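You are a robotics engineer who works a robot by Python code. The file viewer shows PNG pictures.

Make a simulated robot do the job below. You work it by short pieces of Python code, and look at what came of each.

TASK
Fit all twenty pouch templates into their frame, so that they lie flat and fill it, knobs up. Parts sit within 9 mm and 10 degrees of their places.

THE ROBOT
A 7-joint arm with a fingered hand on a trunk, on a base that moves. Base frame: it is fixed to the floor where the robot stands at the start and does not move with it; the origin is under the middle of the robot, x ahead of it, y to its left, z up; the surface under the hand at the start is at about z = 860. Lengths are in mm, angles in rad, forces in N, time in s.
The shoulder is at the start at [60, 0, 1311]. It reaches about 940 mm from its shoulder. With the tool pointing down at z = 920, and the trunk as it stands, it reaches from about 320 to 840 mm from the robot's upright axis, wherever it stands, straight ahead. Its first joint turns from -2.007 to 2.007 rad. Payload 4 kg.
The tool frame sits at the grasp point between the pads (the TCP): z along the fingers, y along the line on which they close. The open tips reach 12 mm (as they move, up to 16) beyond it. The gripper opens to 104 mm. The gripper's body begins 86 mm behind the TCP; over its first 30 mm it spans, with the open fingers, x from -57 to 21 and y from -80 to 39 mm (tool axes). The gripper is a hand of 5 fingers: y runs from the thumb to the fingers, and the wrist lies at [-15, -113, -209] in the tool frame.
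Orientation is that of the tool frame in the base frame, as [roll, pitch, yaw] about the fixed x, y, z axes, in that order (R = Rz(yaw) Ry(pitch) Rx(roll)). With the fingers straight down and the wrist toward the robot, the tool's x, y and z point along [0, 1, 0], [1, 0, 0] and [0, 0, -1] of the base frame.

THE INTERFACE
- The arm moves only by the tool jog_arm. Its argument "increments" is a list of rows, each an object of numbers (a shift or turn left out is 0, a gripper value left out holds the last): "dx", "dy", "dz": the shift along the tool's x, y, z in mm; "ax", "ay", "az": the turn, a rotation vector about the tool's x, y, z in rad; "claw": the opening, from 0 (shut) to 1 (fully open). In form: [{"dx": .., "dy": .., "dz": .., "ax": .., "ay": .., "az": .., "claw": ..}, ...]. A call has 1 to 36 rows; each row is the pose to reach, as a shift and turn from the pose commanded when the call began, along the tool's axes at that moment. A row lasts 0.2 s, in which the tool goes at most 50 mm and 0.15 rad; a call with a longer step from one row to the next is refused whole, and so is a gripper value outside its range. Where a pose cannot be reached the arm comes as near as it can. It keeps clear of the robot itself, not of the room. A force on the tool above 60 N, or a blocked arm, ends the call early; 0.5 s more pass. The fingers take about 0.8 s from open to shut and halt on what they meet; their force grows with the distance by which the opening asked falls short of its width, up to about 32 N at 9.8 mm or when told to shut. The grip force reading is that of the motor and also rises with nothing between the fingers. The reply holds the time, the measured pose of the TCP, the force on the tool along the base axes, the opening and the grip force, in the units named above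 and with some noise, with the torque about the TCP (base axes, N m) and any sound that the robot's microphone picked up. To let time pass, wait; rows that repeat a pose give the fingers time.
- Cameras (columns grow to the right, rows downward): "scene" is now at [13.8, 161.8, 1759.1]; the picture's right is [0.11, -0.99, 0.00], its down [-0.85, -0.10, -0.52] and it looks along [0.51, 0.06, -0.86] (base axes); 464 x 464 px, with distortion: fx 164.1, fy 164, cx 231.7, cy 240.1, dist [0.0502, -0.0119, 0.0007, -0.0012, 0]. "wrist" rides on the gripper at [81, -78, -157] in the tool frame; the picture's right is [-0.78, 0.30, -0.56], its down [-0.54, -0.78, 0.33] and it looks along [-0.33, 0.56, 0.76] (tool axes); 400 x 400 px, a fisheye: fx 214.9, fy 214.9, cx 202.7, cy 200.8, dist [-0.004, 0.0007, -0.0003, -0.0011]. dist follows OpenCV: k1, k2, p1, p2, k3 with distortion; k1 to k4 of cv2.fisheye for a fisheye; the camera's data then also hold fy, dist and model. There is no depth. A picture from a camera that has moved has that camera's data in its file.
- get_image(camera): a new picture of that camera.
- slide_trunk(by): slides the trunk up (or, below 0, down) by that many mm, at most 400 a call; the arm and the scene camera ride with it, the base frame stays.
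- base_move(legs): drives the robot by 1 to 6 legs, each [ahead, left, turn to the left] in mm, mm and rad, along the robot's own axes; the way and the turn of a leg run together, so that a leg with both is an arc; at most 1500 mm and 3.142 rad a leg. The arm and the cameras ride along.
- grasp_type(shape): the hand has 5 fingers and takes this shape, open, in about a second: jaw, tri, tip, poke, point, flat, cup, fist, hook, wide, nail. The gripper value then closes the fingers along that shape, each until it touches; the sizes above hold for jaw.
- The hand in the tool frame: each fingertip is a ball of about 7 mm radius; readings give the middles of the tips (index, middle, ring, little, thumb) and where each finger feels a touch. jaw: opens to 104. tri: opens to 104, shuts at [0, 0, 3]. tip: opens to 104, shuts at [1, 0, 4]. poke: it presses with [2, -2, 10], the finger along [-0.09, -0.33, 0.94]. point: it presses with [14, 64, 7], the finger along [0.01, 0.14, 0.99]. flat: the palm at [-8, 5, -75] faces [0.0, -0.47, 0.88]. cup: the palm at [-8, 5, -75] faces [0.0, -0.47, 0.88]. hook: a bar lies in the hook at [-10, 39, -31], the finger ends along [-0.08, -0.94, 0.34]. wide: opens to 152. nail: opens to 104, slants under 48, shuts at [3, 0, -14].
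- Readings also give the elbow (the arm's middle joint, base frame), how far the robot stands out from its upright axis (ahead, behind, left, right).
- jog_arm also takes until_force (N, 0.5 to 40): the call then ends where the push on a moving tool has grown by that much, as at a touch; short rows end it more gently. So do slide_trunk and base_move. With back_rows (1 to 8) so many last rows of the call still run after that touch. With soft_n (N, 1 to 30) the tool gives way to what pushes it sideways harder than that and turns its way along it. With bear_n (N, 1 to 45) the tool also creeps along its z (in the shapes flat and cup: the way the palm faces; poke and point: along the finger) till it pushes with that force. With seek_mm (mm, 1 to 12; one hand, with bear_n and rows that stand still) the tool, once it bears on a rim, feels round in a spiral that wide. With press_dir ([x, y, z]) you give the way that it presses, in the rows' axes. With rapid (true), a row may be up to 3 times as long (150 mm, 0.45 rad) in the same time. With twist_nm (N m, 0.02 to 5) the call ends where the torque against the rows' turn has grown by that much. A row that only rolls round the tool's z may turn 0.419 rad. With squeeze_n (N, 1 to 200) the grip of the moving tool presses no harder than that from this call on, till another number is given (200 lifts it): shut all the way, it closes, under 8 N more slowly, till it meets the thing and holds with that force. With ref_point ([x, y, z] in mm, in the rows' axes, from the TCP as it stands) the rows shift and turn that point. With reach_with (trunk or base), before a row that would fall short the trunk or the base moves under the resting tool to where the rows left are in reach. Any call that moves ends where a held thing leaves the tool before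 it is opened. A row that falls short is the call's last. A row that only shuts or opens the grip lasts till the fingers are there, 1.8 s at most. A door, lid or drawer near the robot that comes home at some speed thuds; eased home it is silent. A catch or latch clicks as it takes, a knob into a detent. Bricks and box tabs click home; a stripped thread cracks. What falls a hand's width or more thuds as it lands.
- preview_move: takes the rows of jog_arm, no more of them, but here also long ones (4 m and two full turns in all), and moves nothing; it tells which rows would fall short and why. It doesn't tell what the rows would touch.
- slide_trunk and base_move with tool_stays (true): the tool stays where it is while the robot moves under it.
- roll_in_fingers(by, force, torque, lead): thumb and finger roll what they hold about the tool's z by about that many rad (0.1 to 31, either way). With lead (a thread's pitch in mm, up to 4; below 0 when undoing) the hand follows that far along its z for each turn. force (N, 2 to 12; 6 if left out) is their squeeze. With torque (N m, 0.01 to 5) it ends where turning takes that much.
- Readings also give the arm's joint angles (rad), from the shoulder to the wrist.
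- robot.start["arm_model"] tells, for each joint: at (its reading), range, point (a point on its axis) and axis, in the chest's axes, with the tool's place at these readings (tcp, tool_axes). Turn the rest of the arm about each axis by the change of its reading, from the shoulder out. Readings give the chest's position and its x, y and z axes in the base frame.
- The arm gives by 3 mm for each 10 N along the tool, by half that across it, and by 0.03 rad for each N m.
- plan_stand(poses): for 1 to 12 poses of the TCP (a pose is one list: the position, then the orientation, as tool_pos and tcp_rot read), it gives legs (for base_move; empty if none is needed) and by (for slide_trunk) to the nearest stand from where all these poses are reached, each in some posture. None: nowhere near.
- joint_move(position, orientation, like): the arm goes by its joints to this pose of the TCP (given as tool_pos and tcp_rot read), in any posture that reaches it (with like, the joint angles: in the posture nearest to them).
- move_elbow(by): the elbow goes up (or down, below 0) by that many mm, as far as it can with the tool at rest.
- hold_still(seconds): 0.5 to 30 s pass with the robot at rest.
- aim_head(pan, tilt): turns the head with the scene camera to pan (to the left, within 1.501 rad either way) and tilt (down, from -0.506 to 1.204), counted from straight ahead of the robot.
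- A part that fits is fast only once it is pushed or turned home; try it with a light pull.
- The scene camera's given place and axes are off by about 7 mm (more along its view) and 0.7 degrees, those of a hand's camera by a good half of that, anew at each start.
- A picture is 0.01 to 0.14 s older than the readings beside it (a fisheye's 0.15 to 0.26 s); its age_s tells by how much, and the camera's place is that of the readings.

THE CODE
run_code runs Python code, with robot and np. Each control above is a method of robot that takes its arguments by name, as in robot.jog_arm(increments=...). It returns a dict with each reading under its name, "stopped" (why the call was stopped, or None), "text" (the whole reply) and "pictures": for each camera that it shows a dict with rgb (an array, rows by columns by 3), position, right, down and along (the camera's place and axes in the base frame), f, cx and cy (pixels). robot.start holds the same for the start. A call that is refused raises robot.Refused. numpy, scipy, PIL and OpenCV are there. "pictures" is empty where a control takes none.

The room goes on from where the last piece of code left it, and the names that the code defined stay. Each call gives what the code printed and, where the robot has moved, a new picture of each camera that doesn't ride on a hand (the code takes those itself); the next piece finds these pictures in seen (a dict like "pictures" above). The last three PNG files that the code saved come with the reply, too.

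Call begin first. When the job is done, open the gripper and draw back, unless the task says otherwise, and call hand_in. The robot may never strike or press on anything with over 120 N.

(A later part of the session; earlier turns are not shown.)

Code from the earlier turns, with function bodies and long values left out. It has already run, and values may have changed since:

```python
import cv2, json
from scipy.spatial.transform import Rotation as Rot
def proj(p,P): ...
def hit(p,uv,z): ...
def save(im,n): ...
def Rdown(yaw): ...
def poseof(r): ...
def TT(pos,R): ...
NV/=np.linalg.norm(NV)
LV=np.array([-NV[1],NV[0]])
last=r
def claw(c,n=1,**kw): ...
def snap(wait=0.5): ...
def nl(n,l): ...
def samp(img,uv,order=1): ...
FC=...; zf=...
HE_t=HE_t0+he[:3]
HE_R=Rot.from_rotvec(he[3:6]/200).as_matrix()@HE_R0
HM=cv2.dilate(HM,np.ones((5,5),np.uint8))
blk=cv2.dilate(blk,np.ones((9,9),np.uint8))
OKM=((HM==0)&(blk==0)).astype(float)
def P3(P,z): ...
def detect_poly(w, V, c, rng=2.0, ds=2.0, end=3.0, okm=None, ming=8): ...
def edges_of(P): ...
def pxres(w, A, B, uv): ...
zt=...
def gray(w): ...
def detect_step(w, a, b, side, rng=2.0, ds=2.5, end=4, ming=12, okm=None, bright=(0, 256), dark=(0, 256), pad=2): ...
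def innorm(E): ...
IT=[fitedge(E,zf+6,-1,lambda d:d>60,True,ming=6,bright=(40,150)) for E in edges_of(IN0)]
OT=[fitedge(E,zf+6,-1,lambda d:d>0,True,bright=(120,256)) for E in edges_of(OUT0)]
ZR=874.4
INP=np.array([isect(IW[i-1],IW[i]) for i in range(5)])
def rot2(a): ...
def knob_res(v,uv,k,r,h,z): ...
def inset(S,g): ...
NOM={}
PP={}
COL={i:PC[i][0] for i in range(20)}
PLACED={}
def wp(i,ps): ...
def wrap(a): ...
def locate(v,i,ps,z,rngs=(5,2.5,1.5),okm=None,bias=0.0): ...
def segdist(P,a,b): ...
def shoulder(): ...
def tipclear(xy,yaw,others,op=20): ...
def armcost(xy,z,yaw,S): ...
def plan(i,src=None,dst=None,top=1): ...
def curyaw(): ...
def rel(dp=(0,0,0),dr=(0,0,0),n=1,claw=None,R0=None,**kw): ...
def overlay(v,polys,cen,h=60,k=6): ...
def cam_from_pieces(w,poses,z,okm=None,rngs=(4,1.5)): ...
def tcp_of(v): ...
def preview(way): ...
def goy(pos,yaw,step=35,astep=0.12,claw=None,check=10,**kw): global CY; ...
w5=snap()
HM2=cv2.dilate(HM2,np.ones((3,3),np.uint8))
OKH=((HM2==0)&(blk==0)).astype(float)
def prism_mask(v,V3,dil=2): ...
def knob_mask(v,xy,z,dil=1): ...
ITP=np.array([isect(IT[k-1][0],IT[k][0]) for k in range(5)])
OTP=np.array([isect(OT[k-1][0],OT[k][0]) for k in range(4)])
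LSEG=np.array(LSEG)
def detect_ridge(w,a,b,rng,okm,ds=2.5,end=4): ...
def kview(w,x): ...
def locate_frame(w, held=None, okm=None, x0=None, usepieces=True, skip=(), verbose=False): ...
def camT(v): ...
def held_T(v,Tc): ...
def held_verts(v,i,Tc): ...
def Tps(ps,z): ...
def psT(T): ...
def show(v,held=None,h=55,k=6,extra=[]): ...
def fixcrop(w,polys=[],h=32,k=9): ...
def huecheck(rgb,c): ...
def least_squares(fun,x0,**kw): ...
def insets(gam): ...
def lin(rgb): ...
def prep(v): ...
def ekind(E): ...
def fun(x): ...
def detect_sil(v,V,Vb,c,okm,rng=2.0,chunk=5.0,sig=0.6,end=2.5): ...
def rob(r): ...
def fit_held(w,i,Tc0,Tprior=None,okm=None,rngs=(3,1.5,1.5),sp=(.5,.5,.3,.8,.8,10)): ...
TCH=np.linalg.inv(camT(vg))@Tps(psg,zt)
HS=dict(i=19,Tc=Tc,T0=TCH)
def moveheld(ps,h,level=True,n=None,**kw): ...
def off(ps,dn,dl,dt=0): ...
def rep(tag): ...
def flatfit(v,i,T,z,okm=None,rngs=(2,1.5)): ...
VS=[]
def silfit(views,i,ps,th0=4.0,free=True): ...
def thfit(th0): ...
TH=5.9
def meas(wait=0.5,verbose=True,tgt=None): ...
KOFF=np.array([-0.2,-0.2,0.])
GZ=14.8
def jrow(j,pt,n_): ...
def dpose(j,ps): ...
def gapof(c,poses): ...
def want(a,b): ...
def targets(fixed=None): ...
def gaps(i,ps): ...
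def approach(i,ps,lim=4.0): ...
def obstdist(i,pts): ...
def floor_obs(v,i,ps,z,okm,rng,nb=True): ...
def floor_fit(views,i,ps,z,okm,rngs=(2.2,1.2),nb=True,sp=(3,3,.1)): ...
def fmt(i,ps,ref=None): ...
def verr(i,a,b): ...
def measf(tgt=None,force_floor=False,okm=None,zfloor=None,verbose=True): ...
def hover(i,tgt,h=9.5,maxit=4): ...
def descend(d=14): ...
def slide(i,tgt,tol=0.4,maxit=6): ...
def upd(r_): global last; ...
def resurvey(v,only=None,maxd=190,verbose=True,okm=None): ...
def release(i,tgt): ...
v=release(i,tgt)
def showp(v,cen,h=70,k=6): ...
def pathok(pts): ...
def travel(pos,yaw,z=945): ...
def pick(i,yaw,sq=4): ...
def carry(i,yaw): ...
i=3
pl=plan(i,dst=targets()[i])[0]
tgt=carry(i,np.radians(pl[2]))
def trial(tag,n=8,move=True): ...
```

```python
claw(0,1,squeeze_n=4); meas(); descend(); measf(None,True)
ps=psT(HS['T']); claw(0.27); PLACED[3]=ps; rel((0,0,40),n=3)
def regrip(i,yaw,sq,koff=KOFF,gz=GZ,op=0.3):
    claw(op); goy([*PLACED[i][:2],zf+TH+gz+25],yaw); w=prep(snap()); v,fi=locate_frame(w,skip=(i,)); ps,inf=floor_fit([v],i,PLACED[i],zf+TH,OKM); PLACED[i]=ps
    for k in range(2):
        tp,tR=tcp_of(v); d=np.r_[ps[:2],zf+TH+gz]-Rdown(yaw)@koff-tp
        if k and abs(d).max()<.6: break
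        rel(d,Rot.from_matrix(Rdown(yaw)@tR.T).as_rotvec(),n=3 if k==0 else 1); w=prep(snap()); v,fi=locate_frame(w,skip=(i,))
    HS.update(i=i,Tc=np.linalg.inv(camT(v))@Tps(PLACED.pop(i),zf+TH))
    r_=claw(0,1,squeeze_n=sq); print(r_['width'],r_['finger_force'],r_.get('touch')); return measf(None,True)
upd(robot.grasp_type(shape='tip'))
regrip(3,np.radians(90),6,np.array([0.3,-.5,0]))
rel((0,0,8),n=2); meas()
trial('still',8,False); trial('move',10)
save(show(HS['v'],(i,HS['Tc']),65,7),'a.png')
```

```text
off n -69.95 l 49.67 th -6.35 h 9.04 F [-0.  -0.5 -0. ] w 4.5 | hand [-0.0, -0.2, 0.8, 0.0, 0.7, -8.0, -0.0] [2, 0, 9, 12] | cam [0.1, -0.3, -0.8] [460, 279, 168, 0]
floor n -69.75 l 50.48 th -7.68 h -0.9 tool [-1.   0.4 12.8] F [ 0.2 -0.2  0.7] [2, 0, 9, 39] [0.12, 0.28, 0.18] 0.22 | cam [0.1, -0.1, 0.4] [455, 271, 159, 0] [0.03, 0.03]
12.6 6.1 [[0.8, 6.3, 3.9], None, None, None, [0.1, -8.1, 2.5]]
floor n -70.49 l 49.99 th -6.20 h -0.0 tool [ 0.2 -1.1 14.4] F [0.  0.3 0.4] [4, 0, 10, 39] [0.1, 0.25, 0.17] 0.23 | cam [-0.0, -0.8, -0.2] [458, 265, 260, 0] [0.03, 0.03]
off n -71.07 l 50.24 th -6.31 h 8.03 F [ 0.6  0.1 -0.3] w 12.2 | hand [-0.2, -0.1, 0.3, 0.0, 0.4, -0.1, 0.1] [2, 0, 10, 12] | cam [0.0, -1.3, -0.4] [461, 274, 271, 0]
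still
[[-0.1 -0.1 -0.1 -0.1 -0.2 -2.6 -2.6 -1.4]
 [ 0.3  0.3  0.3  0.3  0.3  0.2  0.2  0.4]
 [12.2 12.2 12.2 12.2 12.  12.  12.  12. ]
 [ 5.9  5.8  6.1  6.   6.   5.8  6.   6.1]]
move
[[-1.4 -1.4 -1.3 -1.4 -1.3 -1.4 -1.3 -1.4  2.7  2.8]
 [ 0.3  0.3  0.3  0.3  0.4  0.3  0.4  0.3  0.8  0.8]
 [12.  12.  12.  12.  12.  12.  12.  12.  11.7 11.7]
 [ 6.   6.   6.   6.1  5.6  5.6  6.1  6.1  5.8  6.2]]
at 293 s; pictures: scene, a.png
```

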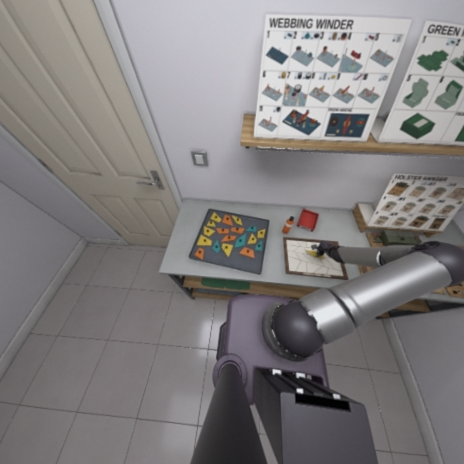

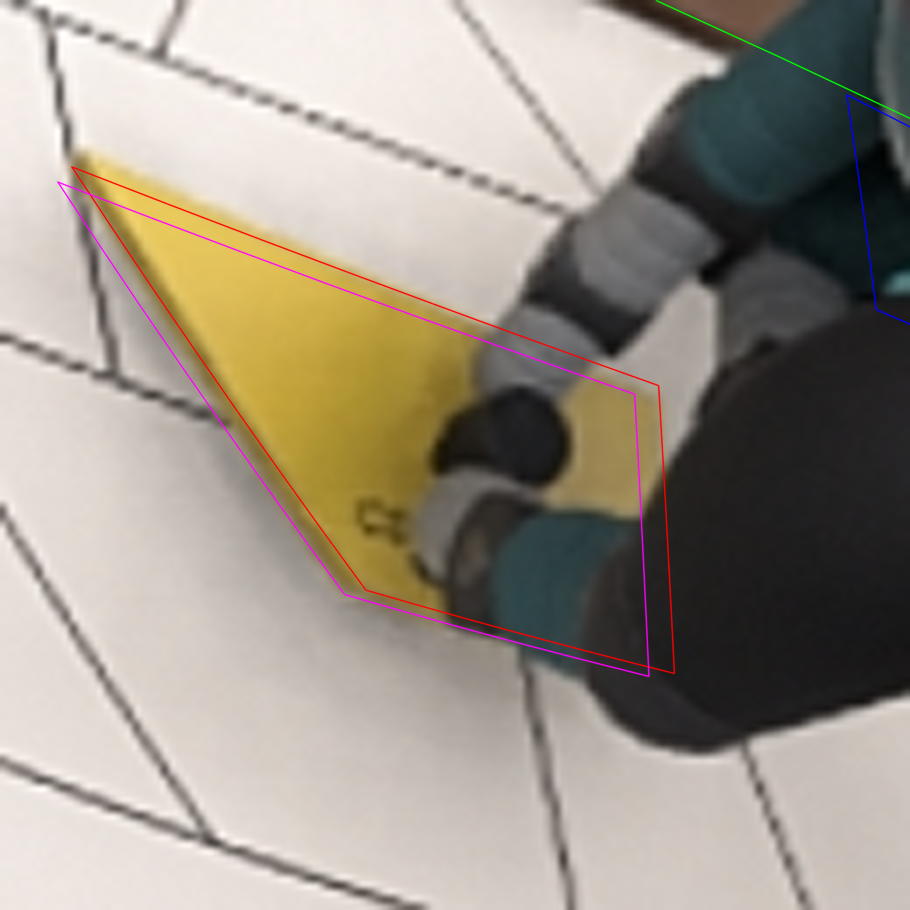

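```python
np.set_printoptions(linewidth=200,suppress=True)
for sq in (3,12):
    claw(0,1,squeeze_n=sq); trial('tip %g'%sq,14)
meas(); print(HS['hi'],last['touch'])
```

```text
tip 3
[[-0.8 -0.9 -0.8 -0.9 -0.8 -0.9 -0.8 -0.9 -0.8 -0.9 -0.8 -1.  -0.8 -1. ]
 [ 0.1  0.   0.   0.   0.1  0.   0.1  0.   0.1 -0.   0.  -0.1  0.1 -0. ]
 [11.9 11.9 11.9 11.9 11.9 11.9 11.9 11.9 11.9 11.9 11.9 11.9 11.9 11.9]
 [ 3.1  3.2  3.5  3.2  3.6  2.9  2.9  2.7  3.4  2.4  3.7  3.1  2.8  3. ]]
tip 12
[[ 2.1  0.3  0.2  0.2  0.2  0.2 -5.  -7.  -6.7 -1.2  0.4  1.6  0.   0. ]
 [ 0.1 -0.  -0.1 -0.1 -0.1 -0.2 -0.5 -0.4 -0.4 -0.7 -0.1  0.4 -0.  -0. ]
 [11.2 10.3 10.3 10.3 10.3 10.3 11.7 11.9 11.8  9.5  9.5  8.9  9.   9. ]
 [12.3 11.8 12.1 12.7 11.8 11.5  8.2  5.5  5.6  9.2 12.3 12.1 11.5 12. ]]
off n -71.06 l 50.44 th 0.76 h 8.05 F [ 0.1 -0.1 -0.2] w 9.0 | hand [-0.2, -0.1, -0.0, -0.0, 0.8, 0.0, 0.0] [2, 0, 10, 12] | cam [0.4, -0.1, -0.5] [456, 287, 172, 0]
{'x': [-0.2, -0.1, -0.0, -0.0, 0.8, 0.0, 0.0], 'n': [2, 0, 10, 12], 'res': 0.08, 'sd': [0.27, 0.25, 0.4]} [[1.1, 6.1, 3.4], None, None, None, [-0.8, -6.8, 2.3]]
at 328 s; pictures: scene
```

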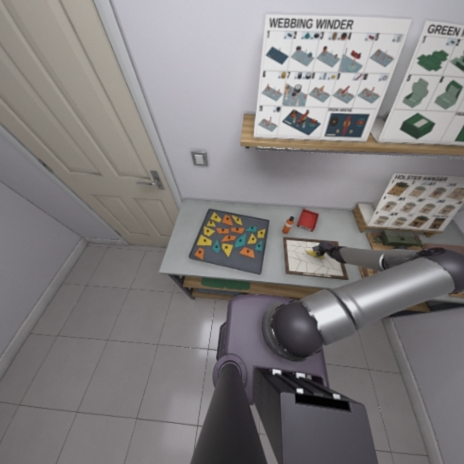

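```python
claw(0,1,squeeze_n=3); meas(); wa=HS['v']; descend(); measf(None,True)
ps=psT(HS['T']); claw(0.3); PLACED[3]=ps; rel((0,0,40),n=3); wb=snap(); print(last['width'],last['fingertips'])
save(cv2.resize(wa['rgb'][150:310,150:310],None,fx=6,fy=6,interpolation=cv2.INTER_CUBIC),'a.png')
save(cv2.resize(wb['rgb'][150:310,150:310],None,fx=6,fy=6,interpolation=cv2.INTER_CUBIC),'b.png')
```

```text
off n -70.80 l 50.84 th -2.58 h 7.84 F [-0.1  0.  -0.2] w 9.4 | hand [-0.2, 0.2, -0.2, 0.4, 0.2, -3.3, 0.1] [2, 0, 10, 12] | cam [0.5, -0.2, -0.5] [451, 287, 172, 0]
floor n -69.99 l 50.39 th -2.54 h 0.0 tool [ 0.2 -0.9 14.7] F [0.1 0.3 0.7] [4, 0, 10, 39] [0.1, 0.25, 0.17] 0.19 | cam [1.3, 0.0, 0.7] [458, 278, 163, 0] [0.03, 0.03]
30.2 [[-0.2, 22.9, 3.9], [-8.6, -3.7, -46.9], [-25.6, -6.7, -56.0], [-36.8, -8.0, -60.6], [0.3, -24.0, 3.4]]
at 335 s; pictures: scene, a.png, b.png
```

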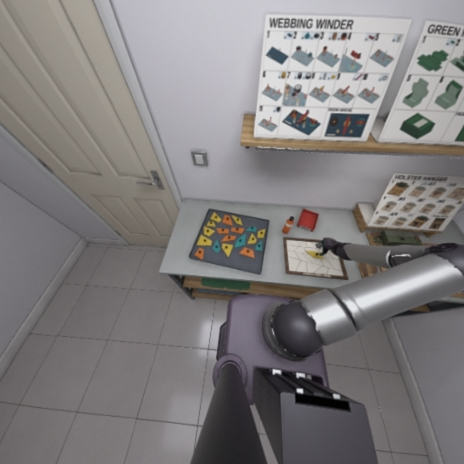

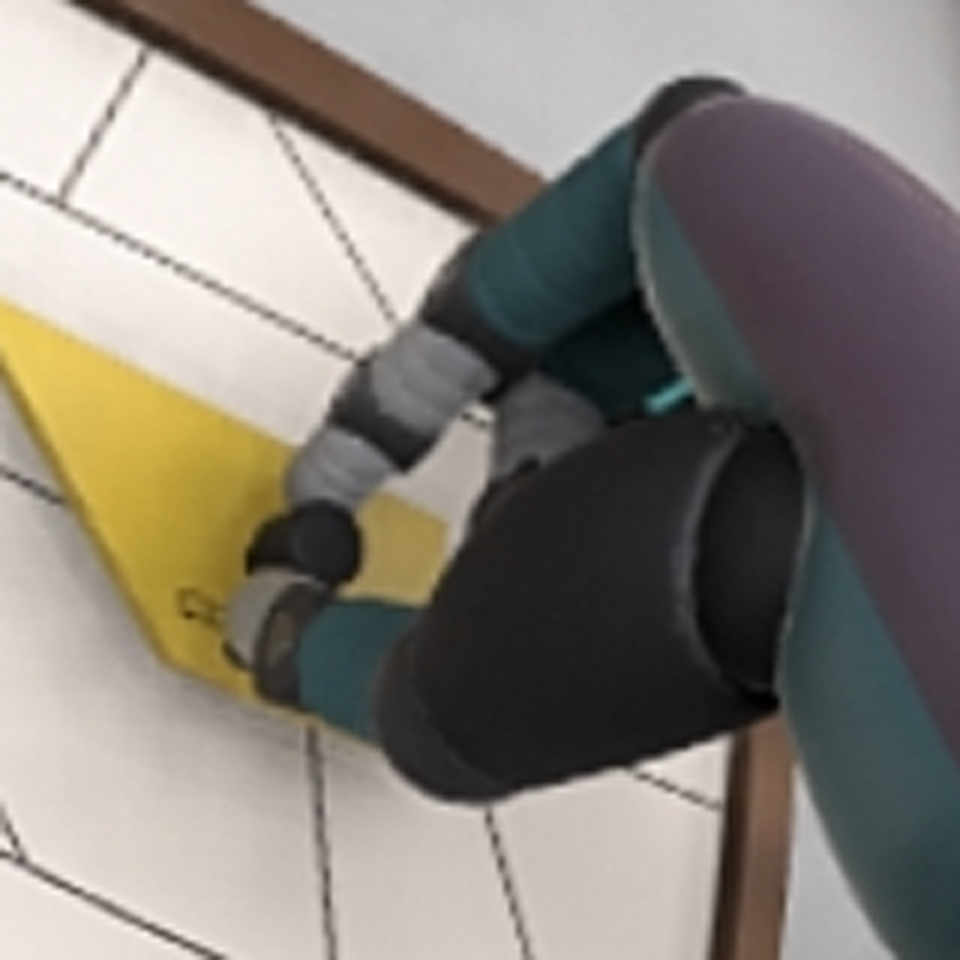

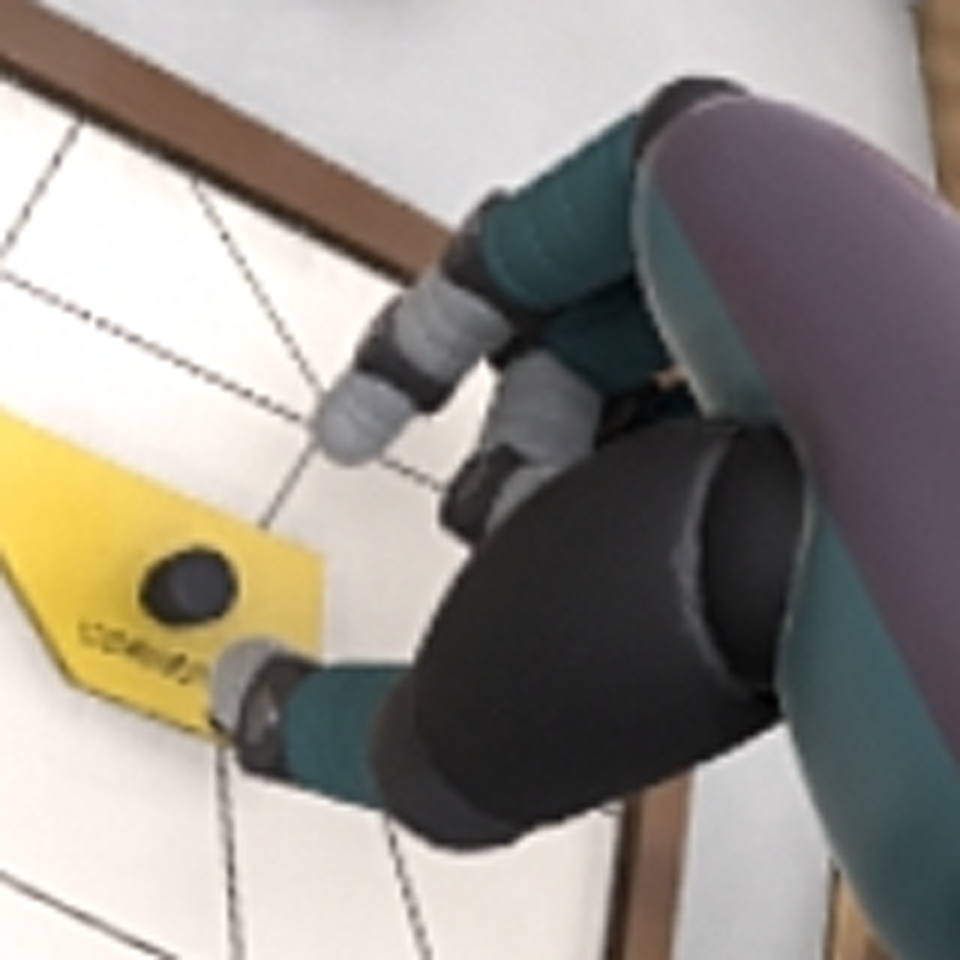

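```python
def mkmask(pts):
    m=np.zeros((400,400),np.uint8); cv2.fillPoly(m,[np.round((np.array(pts)+.5)/6-.5+150).astype(np.int32)],1); m[:,275:]|=HM[:,275:]; m=cv2.dilate(m,np.ones((3,3),np.uint8)); return ((m==0)&(blk==0)).astype(float)
OKH=mkmask([(283,480),(295,450),(325,420),(335,390),(385,335),(420,305),(465,238),(635,115),(690,72),(740,85),(960,200),(960,960),(890,960),(810,850),(785,720),(480,808),(420,795),(380,748),(255,700),(220,655),(220,610),(245,570),(245,545),(280,510)][:]+[(283,480),(360,520),(365,550),(345,600),(425,605),(465,530),(490,470),(490,405),(465,410),(410,470),(360,510),(360,520)])
OKM=mkmask([(310,425),(325,390),(352,360),(385,300),(435,262),(485,195),(510,190),(635,112),(690,72),(740,85),(960,200),(960,960),(890,960),(810,850),(785,730),(480,853),(425,848),(380,810),(245,775),(208,725),(208,670),(240,637),(310,660),(408,660),(430,600),(465,545),(438,520),(445,475),(480,440),(490,370),(440,410),(415,415),(370,465),(330,465)])
OKB=OKH*OKM
save(np.hstack([cv2.resize((w_['rgb']*(.5+.5*m[...,None])).astype(np.uint8)[150:310,150:310],None,fx=4,fy=4) for w_,m in ((wa,OKH),(wb,OKM))]),'b.png')
KOFF=np.array([0.2,-.8,0]); SQ=3
regrip(3,np.radians(92),SQ,KOFF); rel((0,0,10),n=2)
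tgt=targets()[3]; hover(3,tgt); descend(); measf(tgt,True); print(slide(3,tgt))
save(show(HS['v'],(i,HS['Tc']),65,7),'a.png')
```

```text
7.8 2.6 [[0.2, 6.0, 3.4], None, None, None, [-0.3, -7.8, 2.5]]
floor n -70.60 l 49.76 th -1.30 h 0.1 tool [-0.6 -1.2 15.2] F [ 0.3 -0.  -0. ] [0, 1, 13, 39] [0.09, 0.34, 0.14] 0.26 | cam [0.4, -0.1, 1.0] [468, 271, 265, 0] [0.03, 0.03]
entry n -3.16 l 2.44 th 0.00 clear 3.7
off n -67.93 l 48.22 th -1.14 h 9.04 F [-0.1  0.4  0.3] w 7.8 | hand [-0.1, 0.1, 0.2, 0.2, 0.5, -0.1, 0.1] [1, 0, 13, 12] | cam [0.9, -0.3, -0.1] [466, 281, 279, 0]
off n -0.56 l -0.84 th -0.17 h 9.45 F [-0.3 -0.2 -0.2] w 7.8 | hand [-0.3, -0.2, -0.4, -0.1, 0.5, -0.3, 0.0] [1, 0, 13, 12] | cam [-0.1, 1.2, 0.1] [451, 153, 114, 0]
floor n -3.19 l 2.25 th -0.08 h -0.9 tool [-0.3 -1.3 14.6] F [0.3 0.4 1. ] [0, 0, 13, 40] [0.09, 0.37, 0.14] 0.2 | cam [-0.9, 0.4, -0.2] [428, 149, 112, 0] [0.04, 0.04]
floor n -0.76 l 0.07 th 0.28 h 0.1 tool [-0.6 -1.6 14.8] F [-0.6  0.1  0.3] [0, 0, 41, 40] [0.09, 0.37, 0.13] 0.16 | cam [-0.0, -0.4, -0.5] [419, 147, 109, 0] [0.04, 0.05]
floor n -0.02 l -0.10 th 0.09 h 0.1 tool [-0.8 -1.6 14.8] F [-0.5 -0.2  0.4] [0, 0, 41, 40] [0.09, 0.37, 0.13] 0.18 | cam [0.8, 0.1, -0.8] [418, 148, 111, 0] [0.04, 0.05]
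True
at 351 s; pictures: scene, b.png, a.png
```

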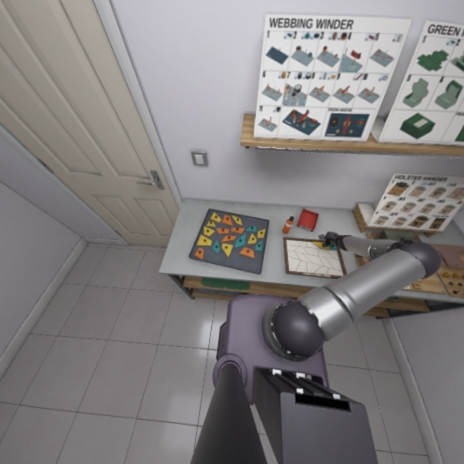

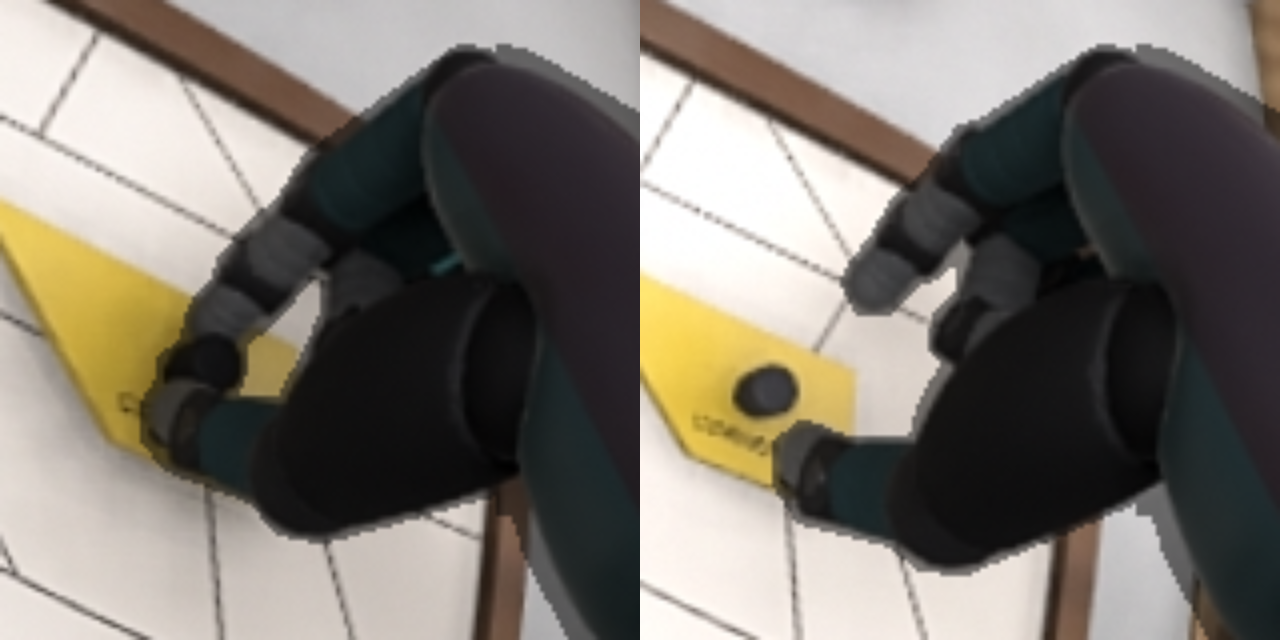

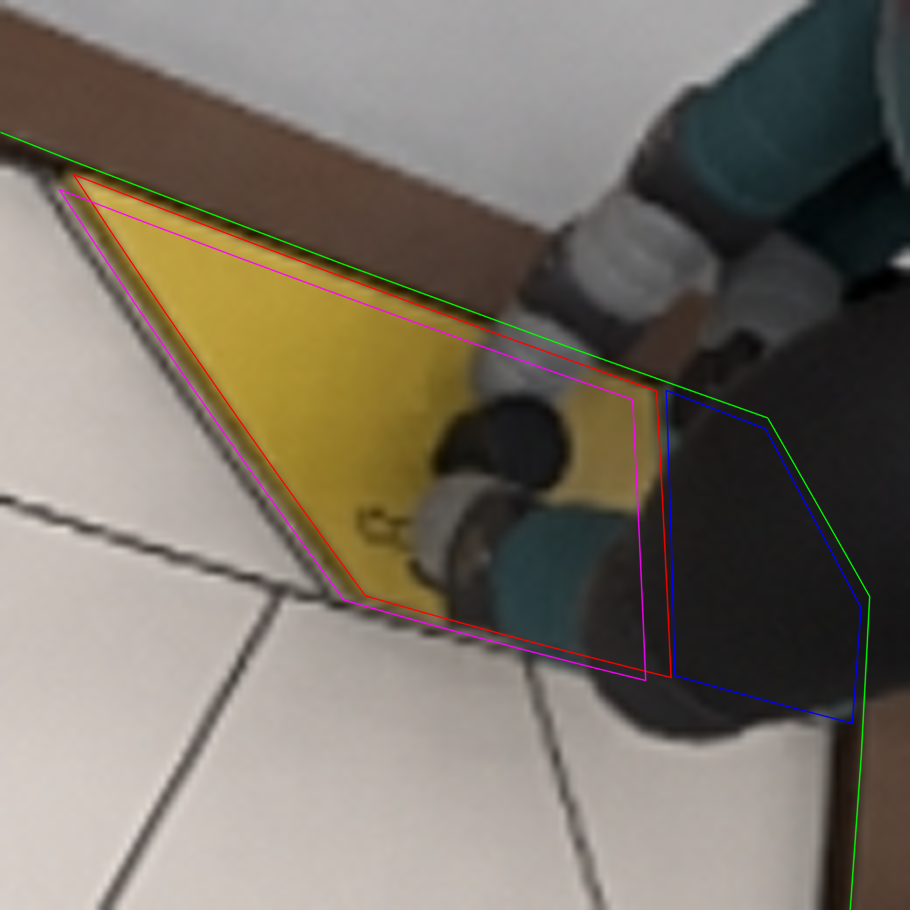

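```python
v=release(3,tgt); a_=showp(v,tgt,65,5)
def tipclear(xy,yaw,others,op=22):
    R=Rdown(yaw); best=99
    for t in ((0,op,0),(0,-op,0),(0,-op-6,0),(0,op+4,0)):
        p_=xy+(R@np.array(t))[:2]
        for o in others: best=min(best,np.linalg.norm(p_-o)-14)
    return best
def pick(i,yaw,sq=3):
    if abs(last['width']-31)>4: claw(0.3)
    travel([*PP[i][:2],910],yaw)
    oth={j:PP[j] for j in PP}
    for k in range(3):
        w=prep(snap()); v,x,n_=cam_from_pieces(w,oth,zt); ps,info=locate(v,i,PP[i],zt,rngs=(4,2,1.5))
        if ps is None: raise Exception('piece not found')
        tp,tR=tcp_of(v); tg=np.r_[ps[:2],zt+GZ]-Rdown(yaw)@KOFF; d=tg-tp
        if k==0: print('found',i,fmt(i,ps,PP[i]),info,x.round(1),n_)
        if k>0 and np.linalg.norm(d[:2])<.8 and abs(d[2])<.9: break
        if k==2: break
        rel(d,Rot.from_matrix(Rdown(yaw)@tR.T).as_rotvec(),n=3 if k==0 else 1)
    Tb=np.linalg.inv(camT(v))@Tps(ps,zt); r_=claw(0,1,squeeze_n=sq)
    for k in range(3):
        w=prep(snap())
        if last['finger_force']>1.5 and last['width']<15: break
    v=dict(w,position=v['position'],right=v['right'],down=v['down'],along=v['along'])
    p2,hi=floor_fit([v],i,ps,zt,OKH,rngs=(3,1.5),nb=False,sp=(1,1,.1)); Tc=np.linalg.inv(camT(v))@Tps(p2,zt); HS.update(i=i,Tc=Tc,T0=Tc,vg=v,Tg=Tc)
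    print('at knob',d.round(1),'gripped w',last['width'],'f',last['finger_force'],'touch',[t is not None for t in last.get('touch',[])],fmt(i,p2,ps),hi['n'],'tool',(TT(HE_t,HE_R)@Tc)[:3,3].round(1))
    if not (5<last['width']<15 and last['finger_force']>1.5): raise Exception('odd grip')
    rel((0,0,10),n=2); w=prep(snap(1.0)); Tc2,hi=fit_held(w,i,Tc,Tc,sp=(.35,.35,.7,2,2,10)); HS['Tc']=Tc2; print('lifted',hi)
    if hi.get('fail') or max(abs(np.array(hi['x'][3:5])))>3 or hi['res']>.3: raise Exception('piece tilted or lost')
    rel((0,0,50),n=3); PP.pop(i)
def fetch(i):
    pl=plan(i,dst=targets()[i])[0]; print('== piece',i,pl); pick(i,np.radians(pl[1])); return carry(i,np.radians(pl[2]))
def put(i,tgt):
    hover(i,tgt); r_=descend()
    w=prep(snap()); v,fi=locate_frame(w,(i,HS['Tc'])); h=held_T(v,HS['Tc'])[2,3]-zf-TH
    if h>2.2 or not r_['stopped']: HS['v']=v; HS['T']=held_T(v,HS['Tc']); print('NOT DOWN, h %.1f'%h,last['mean force'],last['moment']); return False
    measf(tgt,True); return slide(i,tgt)
i=5; tgt=fetch(i); print(put(i,tgt))
save(np.hstack([a_,show(HS['v'],(i,HS['Tc']),65,5)]),'a.png')
```

```text
released 3 n 0.20 l 0.22 th 0.02 (held: n -0.02 l -0.10 th 0.09) {'n': [10, 26, 60, 40], 'sd': [0.05, 0.08, 0.09], 'res': 0.29, 'b': -0.26} {19: [1.0, 2.2], -1: [0.7, 0.4]}
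  moved? 19 n -0.38 l -0.53 th -0.96 {'n': [5, 3, 0, 10, 15], 'sd': [0.14, 0.15, 0.37], 'res': 0.55, 'b': 0.15}
== piece 5 (np.float64(5.52), 215, 33, [678.0, 83.0, 139.0], [525.0, -54.0, 28.0], 52, 99)
found 5 n -0.44 l -0.39 th -0.03 {'n': [35, 10, 39, 21], 'res': 0.07, 'bias': -0.05} [ 0.4 -0.  -0.9 -0.3  0.2  0. ] 1168
at knob [-0.1  0.3 -0.1] gripped w 8.1 f 3.0 touch [True, False, False, False, True] n 0.14 l -1.29 th -0.82 [8, 2, 12, 6] tool [ 0.5 -1.8 14.9]
lifted {'x': [0.1, 0.1, -0.1, 1.4, 0.8, -0.8, 0.1], 'n': [8, 2, 12, 6], 'res': 0.04, 'sd': [0.2, 0.23, 0.15]}
entry n -2.77 l -2.86 th 0.00 clear 3.4
off n 0.53 l -1.13 th 1.77 h 27.72 F [-0.2  0.2 -0.1] w 9.6 | hand [0.1, -0.0, 0.8, -0.1, -0.3, 1.1, 0.1] [7, 2, 12, 6] | cam [-0.2, -1.5, -1.1] [115, 57, 29, 0]
off n -0.11 l -0.36 th -1.83 h 9.01 F [ 0.4  0.  -0.4] w 9.2 | hand [0.2, -0.1, 0.9, 0.1, -0.7, -0.6, 0.0] [7, 2, 12, 6] | cam [0.0, -1.7, -0.0] [79, 63, 39, 0]
off n 0.05 l -0.60 th -0.19 h 9.14 F [-0.1 -0.1 -0.3] w 9.2 | hand [0.2, -0.1, 0.8, 0.0, -0.6, -0.6, 0.0] [7, 2, 12, 6] | cam [0.2, -1.9, -0.2] [86, 60, 40, 0]
floor n -1.90 l -3.11 th -0.25 h -1.2 tool [ 0.8 -1.8 12.9] F [ 0.  -0.   0.4] [7, 2, 30, 21] [0.07, 0.09, 0.15] 0.23 | cam [-0.9, -2.2, -1.3] [87, 65, 43, 0] [0.25, 0.43]
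floor n 0.17 l 0.01 th -0.08 h 0.1 tool [ 1.  -1.7 13. ] F [ 0.  -0.   0.1] [7, 2, 39, 21] [0.05, 0.08, 0.13] 0.38 | cam [-0.8, -1.0, -1.4] [84, 66, 42, 0] [0.27, 0.5]
True
at 399 s; pictures: scene, a.png
```

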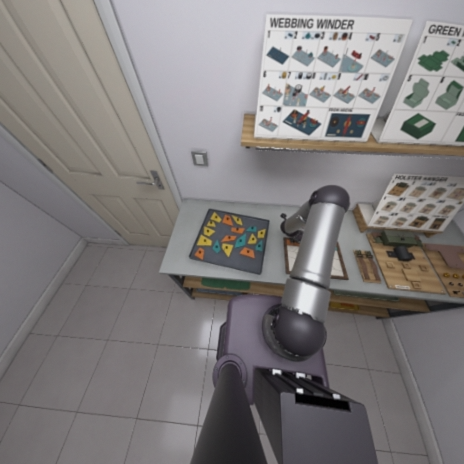

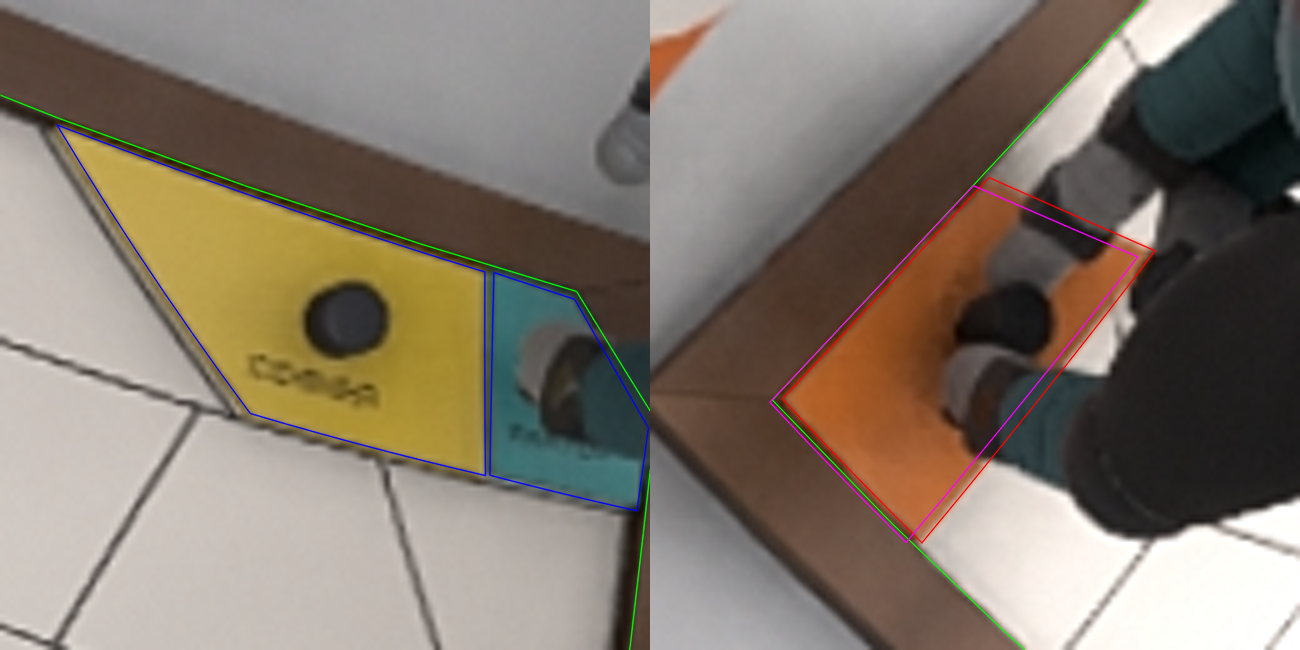

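```python
vheld5=HS['v']; Tc5=HS['Tc']
def survey_at(cxy,yaw=105,z=925):
    R=Rdown(np.radians(yaw)); pos=np.r_[cxy-(R@np.array([81,-78,0.]))[:2],z]
    p0=poseof(last)[0]
    if pathok([(p0,curyaw()),(pos,np.radians(yaw))])[0]<22: travel(pos,np.radians(yaw))
    else: goy(pos,np.radians(yaw))
    return prep(snap())
def release(i,tgt):
    ps=psT(HS['T']); claw(0.2); claw(0.27); PLACED[i]=ps; PP.pop(i,None); rel((0,0,34),n=3); claw(0.3)
    c=ps[:2]+nl(-25,10); c=nl(np.clip(c@NV,520,650),np.clip(c@LV,-250,-50))
    w=survey_at(c,100); v,fi=locate_frame(w,skip=(i,)); p_,inf=floor_fit([v],i,ps,zf+TH,OKM); PLACED[i]=p_
    print('released',i,fmt(i,p_,tgt),'(held:',fmt(i,ps,tgt)+')',inf,gaps(i,p_))
    for j,(q_,inf) in resurvey(v,maxd=150).items():
        if j!=i and verr(j,q_,PLACED[j])>.6: print('  moved?',j,fmt(j,q_,PLACED[j]),inf)
        if j!=i and verr(j,q_,PLACED[j])>.6 and min(inf['n'])>=4: PLACED[j]=q_
    HS['vr']=v; return v
v=release(5,tgt); save(showp(v,tgt,65,6),'a.png')
v5b,_=locate_frame(prep(w5),(19,TCH),okm=OKH*(HM2==0),usepieces=False)
for vv in (v5b,VS[0],VS[1],FC[11],FC[12],FC[5],FC[6],FC[8],FC[9],FC[14]):
    o=[]
    for k,(E,(_,z_)) in enumerate(zip(edges_of(OTP),OT)):
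        n_=innorm(E); d=(vv['position'][:2]-E[0])@n_
        if d<-20:
            a,b=P3(E,z_); D=detect_step(vv,a,b,n_,1.5,ming=6,bright=(35,150),okm=OKB*(HM==0))
            if len(D)>5: o.append(('out',k,round(d),len(D),round(np.median((hit(vv,D,z_)[:,:2]-E[0])@n_),2)))
    for k,E in enumerate(edges_of(INP)):
        n_=innorm(E); d=(vv['position'][:2]-E[0])@n_
        if d<6:
            a,b=P3(E,ZR); D=detect_step(vv,a,b,n_,1.5,bright=(130,256),okm=OKB*(HM==0))
            if len(D)>5: o.append(('in',k,round(d),len(D),round(np.median((hit(vv,D,ZR)[:,:2]-E[0])@n_),2)))
    print(o)
```

```text
released 5 n -0.84 l -0.72 th -0.46 (held: n 0.17 l 0.01 th -0.08) {'n': [17, 8, 39, 21], 'sd': [0.05, 0.07, 0.12], 'res': 0.52, 'b': 0.57} {-1: [1.7, 1.2, 1.5, 1.2]}
[('out', 2, -36, 91, np.float64(0.17)), ('in', 3, -53, 70, np.float64(-0.08))]
[('out', 2, -37, 92, np.float64(0.14)), ('in', 3, -55, 66, np.float64(-0.07))]
[]
[]
[]
[('in', 0, 4, 114, np.float64(1.24))]
[('in', 0, 2, 113, np.float64(1.23))]
[('in', 0, 5, 78, np.float64(1.35))]
[('in', 0, 6, 113, np.float64(1.18))]
[('in', 0, -15, 113, np.float64(0.57))]
at 407 s; pictures: scene, a.png
```

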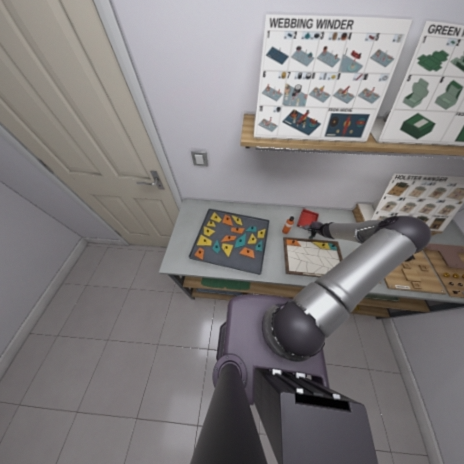

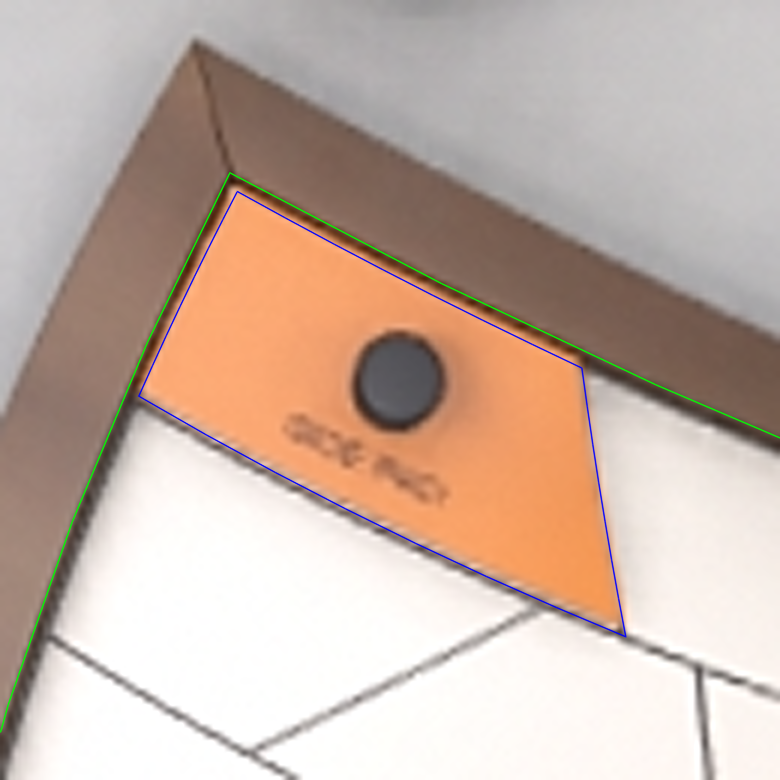

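```python
CH={'y':np.array([.5,.5,-1.]),'o':np.array([1.,-.3,-.7]),'t':np.array([-1.,.55,.45])}
def detect_chroma(v,V,c,rng,okm):
    if 'c'+c not in v: v['c'+c]=lin(v['rgb'])@CH[c]
    vv=dict(v); vv['g'+c]=v['c'+c]; return detect_poly(vv,V,c,max(rng,1.5),ds=1.5,okm=okm,ming=3)
V=P3(wp(5,PLACED[5]),zf+TH)
for nm,D in (('lum',detect_poly(v,V,'o',2,ds=1.5,ming=3)),('chroma',detect_chroma(v,V,'o',2,OKM))):
    e=D[:,0].astype(int); r_=pxres(v,V[e],V[(e+1)%4],D[:,1:3]); print(nm,[(int((e==k).sum()),round(float(np.median(r_[e==k])),2),round(float(np.std(r_[e==k])),2)) for k in range(4) if (e==k).any()])
for e in range(4):
    a,b=V[e],V[(e+1)%4]; n_=-innorm(np.array([a[:2],b[:2]])); Pp=a+np.linspace(.2,.8,30)[:,None,None]*(b-a)+np.arange(-4,4.1,.5)[None,:,None]*np.r_[n_,0]; uv=proj(v,Pp)
    print(e,'tan',round((v['position']-a)[:2]@n_/200,2)); print(samp(v['go'],uv).mean(0).round()); print(samp(v['co'],uv).mean(0).round())
```

```text
lum [(53, -0.26, 0.26), (25, -1.26, 0.21), (39, 0.75, 0.15), (21, 0.49, 0.1)]
chroma [(53, -0.76, 0.22), (26, -0.14, 0.55), (39, 0.75, 0.15), (21, 0.48, 0.09)]
0 tan 0.08
[217. 217. 216. 210. 197. 181. 167. 144. 104.  75.  95. 153. 202. 219. 221. 223. 229.]
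[186. 185. 182. 173. 156. 132. 105.  76.  46.  25.  19.  19.  21.  22.  22.  22.  22.]
1 tan -0.27
[205. 205. 204. 202. 197. 188. 177. 169. 172. 182. 191. 192. 192. 192. 194. 197. 202.]
[186. 186. 185. 182. 175. 162. 144. 123. 102.  83.  63.  46.  34.  28.  26.  25.  25.]
2 tan -0.26
[203. 204. 204. 205. 206. 207. 209. 207. 189. 147.  92.  49.  34.  39.  50.  57.  59.]
[172. 174. 175. 175. 176. 177. 176. 171. 154. 122.  80.  46.  31.  29.  31.  32.  32.]
3 tan -0.16
[226. 225. 224. 224. 222. 222. 221. 212. 181. 123.  65.  34.  32.  49.  65.  72.  72.]
[187. 186. 186. 185. 184. 182. 178. 166. 139.  97.  54.  30.  25.  30.  35.  37.  37.]
at 407 s; pictures: none, as the robot has not moved
```

```python
def floor_obs(v,i,ps,z,okm,rng,nb=True):
    V=P3(wp(i,ps),z); Vb=V-[0,0,TH]; ok=okm*(1-knob_mask(v,ps[:2],z))
    if not nb: return detect_sil(v,V,Vb,COL[i],ok,rng)
    for j,p_ in PLACED.items():
        if j!=i and np.linalg.norm(p_[:2]-ps[:2])<130: ok=ok*(1-knob_mask(v,p_[:2],zf+TH))
    E=edges_of(V[:,:2]); tanv=np.array([-(v['position'][:2]-e.mean(0))@innorm(e) for e in E])/(v['position'][2]-z)
    D1=detect_poly(v,V,COL[i],rng,ds=1.5,okm=ok,ming=3); D2=detect_chroma(v,V,COL[i],rng,ok); out=[]
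    def usetop(D):
        e=D[:,0].astype(int); E_=E[e]; t=E_[:,1]-E_[:,0]; s=((hit(v,D[:,1:3],z)[:,:2]-E_[:,0])*t).sum(1)/(t*t).sum(1)
        return (obstdist(i,E_[:,0]+s[:,None]*t)<3.2)|(tanv[e]>.3)
    if len(D1): m=usetop(D1); out.append(np.c_[D1[m,0],np.zeros(m.sum()),D1[m,1:3],np.full(m.sum(),.36)])
    if len(D2): m=~usetop(D2); out.append(np.c_[D2[m,0],np.zeros(m.sum()),D2[m,1:3],np.full(m.sum(),.6)])
    return np.vstack(out) if out else np.zeros((0,5))
def locate_frame(w,held=None,okm=None,x0=None,usepieces=True,skip=(),verbose=False):
    okm=(OKH if held else OKM) if okm is None else okm
    x=np.zeros(6) if x0 is None else x0; gray(w)
    for c in 'yot':
        if 'c'+c not in w: w['c'+c]=lin(w['rgb'])@CH[c]
    for rng in (3.0,1.5,1.0):
        v=kview(w,x); ok=okm.copy(); pm=np.zeros((400,400),np.uint8)
        if held:
            Vh=held_verts(v,*held); low=Vh[:,2].mean()<zf+TH+1.5
            if low: pm|=prism_mask(v,Vh,1)
            else: ok*=1-prism_mask(v,Vh,2)
        for j,ps in PLACED.items():
            ok*=1-knob_mask(v,ps[:2],zf+TH); pm|=prism_mask(v,P3(wp(j,ps),zf+TH),1)
        A=[];B_=[];U=[];K=[]
        def add(a,b,d,kind):
            if len(d)>=3: A.append(np.tile(a,(len(d),1)));B_.append(np.tile(b,(len(d),1)));U.append(d);K.append(np.full(len(d),kind))
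        for E in LSEG: a,b=P3(E,zf); add(a,b,detect_ridge(v,a,b,rng,ok*(1-pm)),0)
        for E,(_,z_) in zip(edges_of(OTP),OT):
            n_=innorm(E); d=(v['position'][:2]-E[0])@n_
            if d>-2: a,b=P3(E,z_); add(a,b,detect_step(v,a,b,-n_,rng,okm=ok,bright=(85,256),dark=(0,150),ming=12),1)
            elif d<-25 and rng<2: a,b=P3(E+.15*n_,z_); add(a,b,detect_step(v,a,b,n_,rng,okm=ok,bright=(35,150),ming=6),2)
        if rng<2:
            for E,E2,(_,z_) in zip(edges_of(ITP),edges_of(INP),IT):
                n_=innorm(E); d=(v['position'][:2]-E[0])@n_
                if d>60: a,b=P3(E,z_); add(a,b,detect_step(v,a,b,-n_,rng,okm=ok,bright=(35,150),ming=6),2)
                elif d<-35: a,b=P3(E2,ZR); add(a,b,detect_step(v,a,b,n_,rng,okm=ok*(1-pm),bright=(110,256),ming=20),2)
        if usepieces:
            for j,ps in PLACED.items():
                if j in skip or np.linalg.norm(v['position'][:2]-ps[:2])>300: continue
                V=P3(wp(j,ps),zf+TH); D=detect_poly(v,V,COL[j],rng,okm=ok,ds=3,ming=8)
                if not len(D): continue
                E=edges_of(V[:,:2]); tanv=np.array([-(v['position'][:2]-e.mean(0))@innorm(e) for e in E])/(v['position'][2]-zf)
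                D=D[(tanv[D[:,0].astype(int)]>.3)|(obstdist(j,hit(v,D[:,1:3],zf+TH)[:,:2])<3.5)]
                for e in range(len(V)): add(V[e],V[(e+1)%len(V)],D[D[:,0]==e,1:3],3)
        A,B_,U=map(np.vstack,(A,B_,U)); K=np.concatenate(K); sg=np.array([.35,.5,.7,.9])[K]
        for sc in ((3,1) if rng>2 else (1,)):
            f=least_squares(lambda x:np.r_[rob(pxres(kview(w,x),A,B_,U)/sg/sc)*sc,x*[1,1,1,2,2,2]],x); x=f.x
    v=kview(w,x); res=pxres(v,A,B_,U); cov=np.linalg.inv(f.jac.T@f.jac)
    info=dict(x=x.round(1).tolist(),n=np.bincount(K,minlength=4).tolist(),res=[round(float(np.median(abs(res[K==k]))),2) if (K==k).any() else None for k in range(4)],sd=np.sqrt(np.diag(cov))[:3].round(2).tolist())
    v['U']=U; v['x']=x; return v,info
p_,inf=floor_fit([v],5,PLACED[5],zf+TH,OKM); print(fmt(5,p_,tgt),inf); PLACED[5]=p_
p5=PLACED.pop(5); vv,fi=locate_frame(vheld5,(5,Tc5)); print(fi); print(fmt(5,floor_fit([vv],5,p5,zf+TH,OKH)[0],tgt)); PLACED[5]=p5
w=survey_at(nl(650,-250),100); v,fi=locate_frame(w); print(fi)
for j,(q_,inf) in resurvey(v,maxd=150).items(): print(j,fmt(j,q_),'was',fmt(j,PLACED[j]),inf); PLACED[j]=q_
save(showp(v,nl(680,-260),65,6),'a.png')
```

```text
n -0.08 l -0.17 th -0.07 {'n': [53, 26, 39, 21], 'sd': [0.05, 0.08, 0.13], 'res': 0.2, 'b': -0.02}
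{'x': [-0.7, -1.1, -1.3, 0.2, -0.7, -0.1], 'n': [84, 66, 201, 38], 'res': [0.04, 0.07, 0.21, 0.07], 'sd': [0.16, 0.13, 0.31]}
n -0.00 l -0.30 th 0.11
{'x': [-0.0, 1.0, 0.5, -0.5, 0.5, 0.2], 'n': [149, 151, 57, 70], 'res': [0.06, 0.11, 0.09, 0.2], 'sd': [0.13, 0.13, 0.21]}
Traceback (most recent call last):
  File "code55", line 8, in floor_obs
    D1=detect_poly(v,V,COL[i],rng,ds=1.5,okm=ok,ming=3); D2=detect_chroma(v,V,COL[i],rng,ok); out=[]
                                                            ~~~~~~~~~~~~~^^^^^^^^^^^^^^^^^^^
  File "code54", line 5, in detect_chroma
    vv=dict(v); vv['g'+c]=v['c'+c]; return detect_poly(vv,V,c,max(rng,1.5),ds=1.5,okm=okm,ming=3)
                                           ~~~~~~~~~~~^^^^^^^^^^^^^^^^^^^^^^^^^^^^^^^^^^^^^^^^^^^
  File "code15", line 22, in detect_poly
    pr=samp(g,S).mean(-1); ok=samp(okm,S[:,:,1]).min(1)>.99
       ~~~~^^^^^
  File "code10", line 19, in samp
    return map_coordinates(img,[uv[...,1],uv[...,0]],order=order,mode='constant',cval=0)
RuntimeError: input and output rank must be > 0
at 409 s; pictures: scene
```

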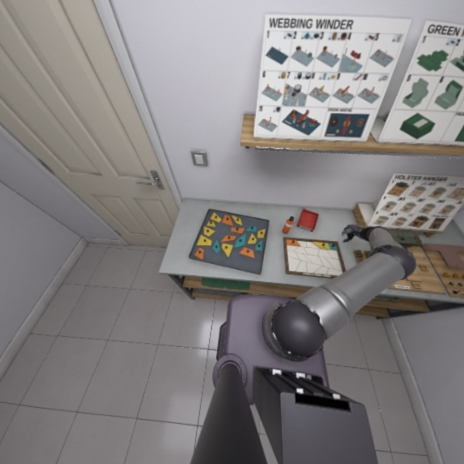

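```python
def detect_chroma(v,V,c,rng,okm):
    if 'chr'+c not in v: v['chr'+c]=lin(v['rgb'])@CH[c]
    vv=dict(v); vv['g'+c]=v['chr'+c]; return detect_poly(vv,V,c,max(rng,1.5),ds=1.5,okm=okm,ming=3)
for j,(q_,inf) in resurvey(v,maxd=150).items(): print(j,fmt(j,q_),'was',fmt(j,PLACED[j]),inf); PLACED[j]=q_
a_=showp(v,nl(680,-250),65,5)
i=4; tgt=fetch(i); print(put(i,tgt))
save(np.hstack([a_,show(HS['v'],(i,HS['Tc']),65,5)]),'a.png')
```

```text
19 n 0.29 l -0.41 th -0.83 was n -0.10 l -0.31 th -1.73 {'n': [22, 10, 7, 10, 26], 'sd': [0.09, 0.08, 0.25], 'res': 0.41, 'b': -0.16}
3 n 0.09 l -0.66 th -0.18 was n 0.25 l -0.44 th -0.21 {'n': [31, 26, 59, 39], 'sd': [0.05, 0.07, 0.09], 'res': 0.11, 'b': -0.08}
== piece 4 (np.float64(10.4), 170, -8, [675.0, 34.0, 115.0], [607.0, -89.0, 16.0], 48, 23)
found 4 n -0.22 l -0.09 th 0.40 {'n': [9, 23, 36, 12], 'res': 0.11, 'bias': -0.13} [ 0.6 -0.8  0.   0.3  1.2  0.1] 674
at knob [-0.9  0.2 -0.6] gripped w 8.3 f 3.0 touch [True, False, False, False, True] n -0.79 l -0.79 th 1.68 [0, 5, 11, 3] tool [ 1.5 -1.9 15.4]
lifted {'x': [0.3, 0.4, -0.0, -2.3, -2.2, 0.2, 0.3], 'n': [0, 5, 11, 3], 'res': 0.07, 'sd': [0.26, 0.24, 0.57]}
entry n -2.18 l -3.34 th 0.00 clear 2.8
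off n 2.67 l 0.51 th -0.01 h 25.72 F [ 0.  -0.3 -0.4] w 7.8 | hand [0.3, -0.1, 0.8, -0.7, -0.5, -0.0, 0.2] [0, 5, 11, 3] | cam [-0.1, -0.9, -1.9] [193, 202, 311, 86]
off n 0.33 l -0.36 th 0.02 h 10.29 F [0.2 0.1 0.2] w 7.8 | hand [0.4, -0.2, 0.8, -0.6, -0.6, -0.0, 0.2] [0, 5, 11, 3] | cam [-0.5, -1.9, -0.5] [192, 198, 297, 89]
floor n -1.04 l -4.55 th 0.63 h -1.7 tool [ 2.7 -2.2 13. ] F [ 0.4 -0.1  0.1] [0, 15, 36, 10] [0.11, 0.14, 0.23] 0.26 | cam [-0.6, -1.3, -0.6] [196, 197, 294, 96] [0.07, 0.08]
floor n 0.75 l 1.00 th 0.00 h 0.0 tool [ 2.8 -2.8 13. ] F [-0.3 -0.2 -0. ] [0, 15, 36, 11] [0.09, 0.13, 0.22] 0.19 | cam [-1.4, -0.0, -0.7] [187, 195, 295, 95] [0.08, 0.08]
floor n -0.14 l 0.28 th 0.17 h -0.3 tool [ 2.9 -2.5 12.7] F [0.2 0.  1.4] [0, 15, 36, 10] [0.09, 0.13, 0.22] 0.29 | cam [0.1, -1.1, -0.7] [190, 196, 299, 95] [0.08, 0.08]
floor n -0.37 l -0.36 th -0.20 h 0.2 tool [ 2.9 -2.3 12.7] F [-0.5 -0.   0.8] [0, 15, 36, 10] [0.09, 0.13, 0.22] 0.27 | cam [0.1, -1.0, -0.7] [192, 195, 295, 95] [0.08, 0.08]
floor n -0.28 l -0.34 th -0.27 h 0.2 tool [ 2.9 -2.3 12.7] F [-0.2  0.   0.5] [0, 15, 36, 10] [0.09, 0.13, 0.22] 0.18 | cam [0.1, -1.1, -0.8] [190, 195, 296, 96] [0.08, 0.08]
floor n -0.34 l 0.18 th 0.03 h -0.0 tool [ 2.9 -2.4 12.6] F [0.1 0.1 1.2] [0, 15, 36, 10] [0.09, 0.13, 0.23] 0.31 | cam [0.1, -1.1, -0.7] [191, 195, 299, 94] [0.08, 0.08]
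floor n 0.55 l 0.12 th -0.12 h 0.2 tool [ 2.7 -2.4 12.6] F [ 0.2 -0.2  0.8] [0, 15, 36, 10] [0.09, 0.13, 0.22] 0.24 | cam [-0.7, -1.6, 0.1] [193, 195, 292, 95] [0.08, 0.08]
False
at 449 s; pictures: scene, a.png
```

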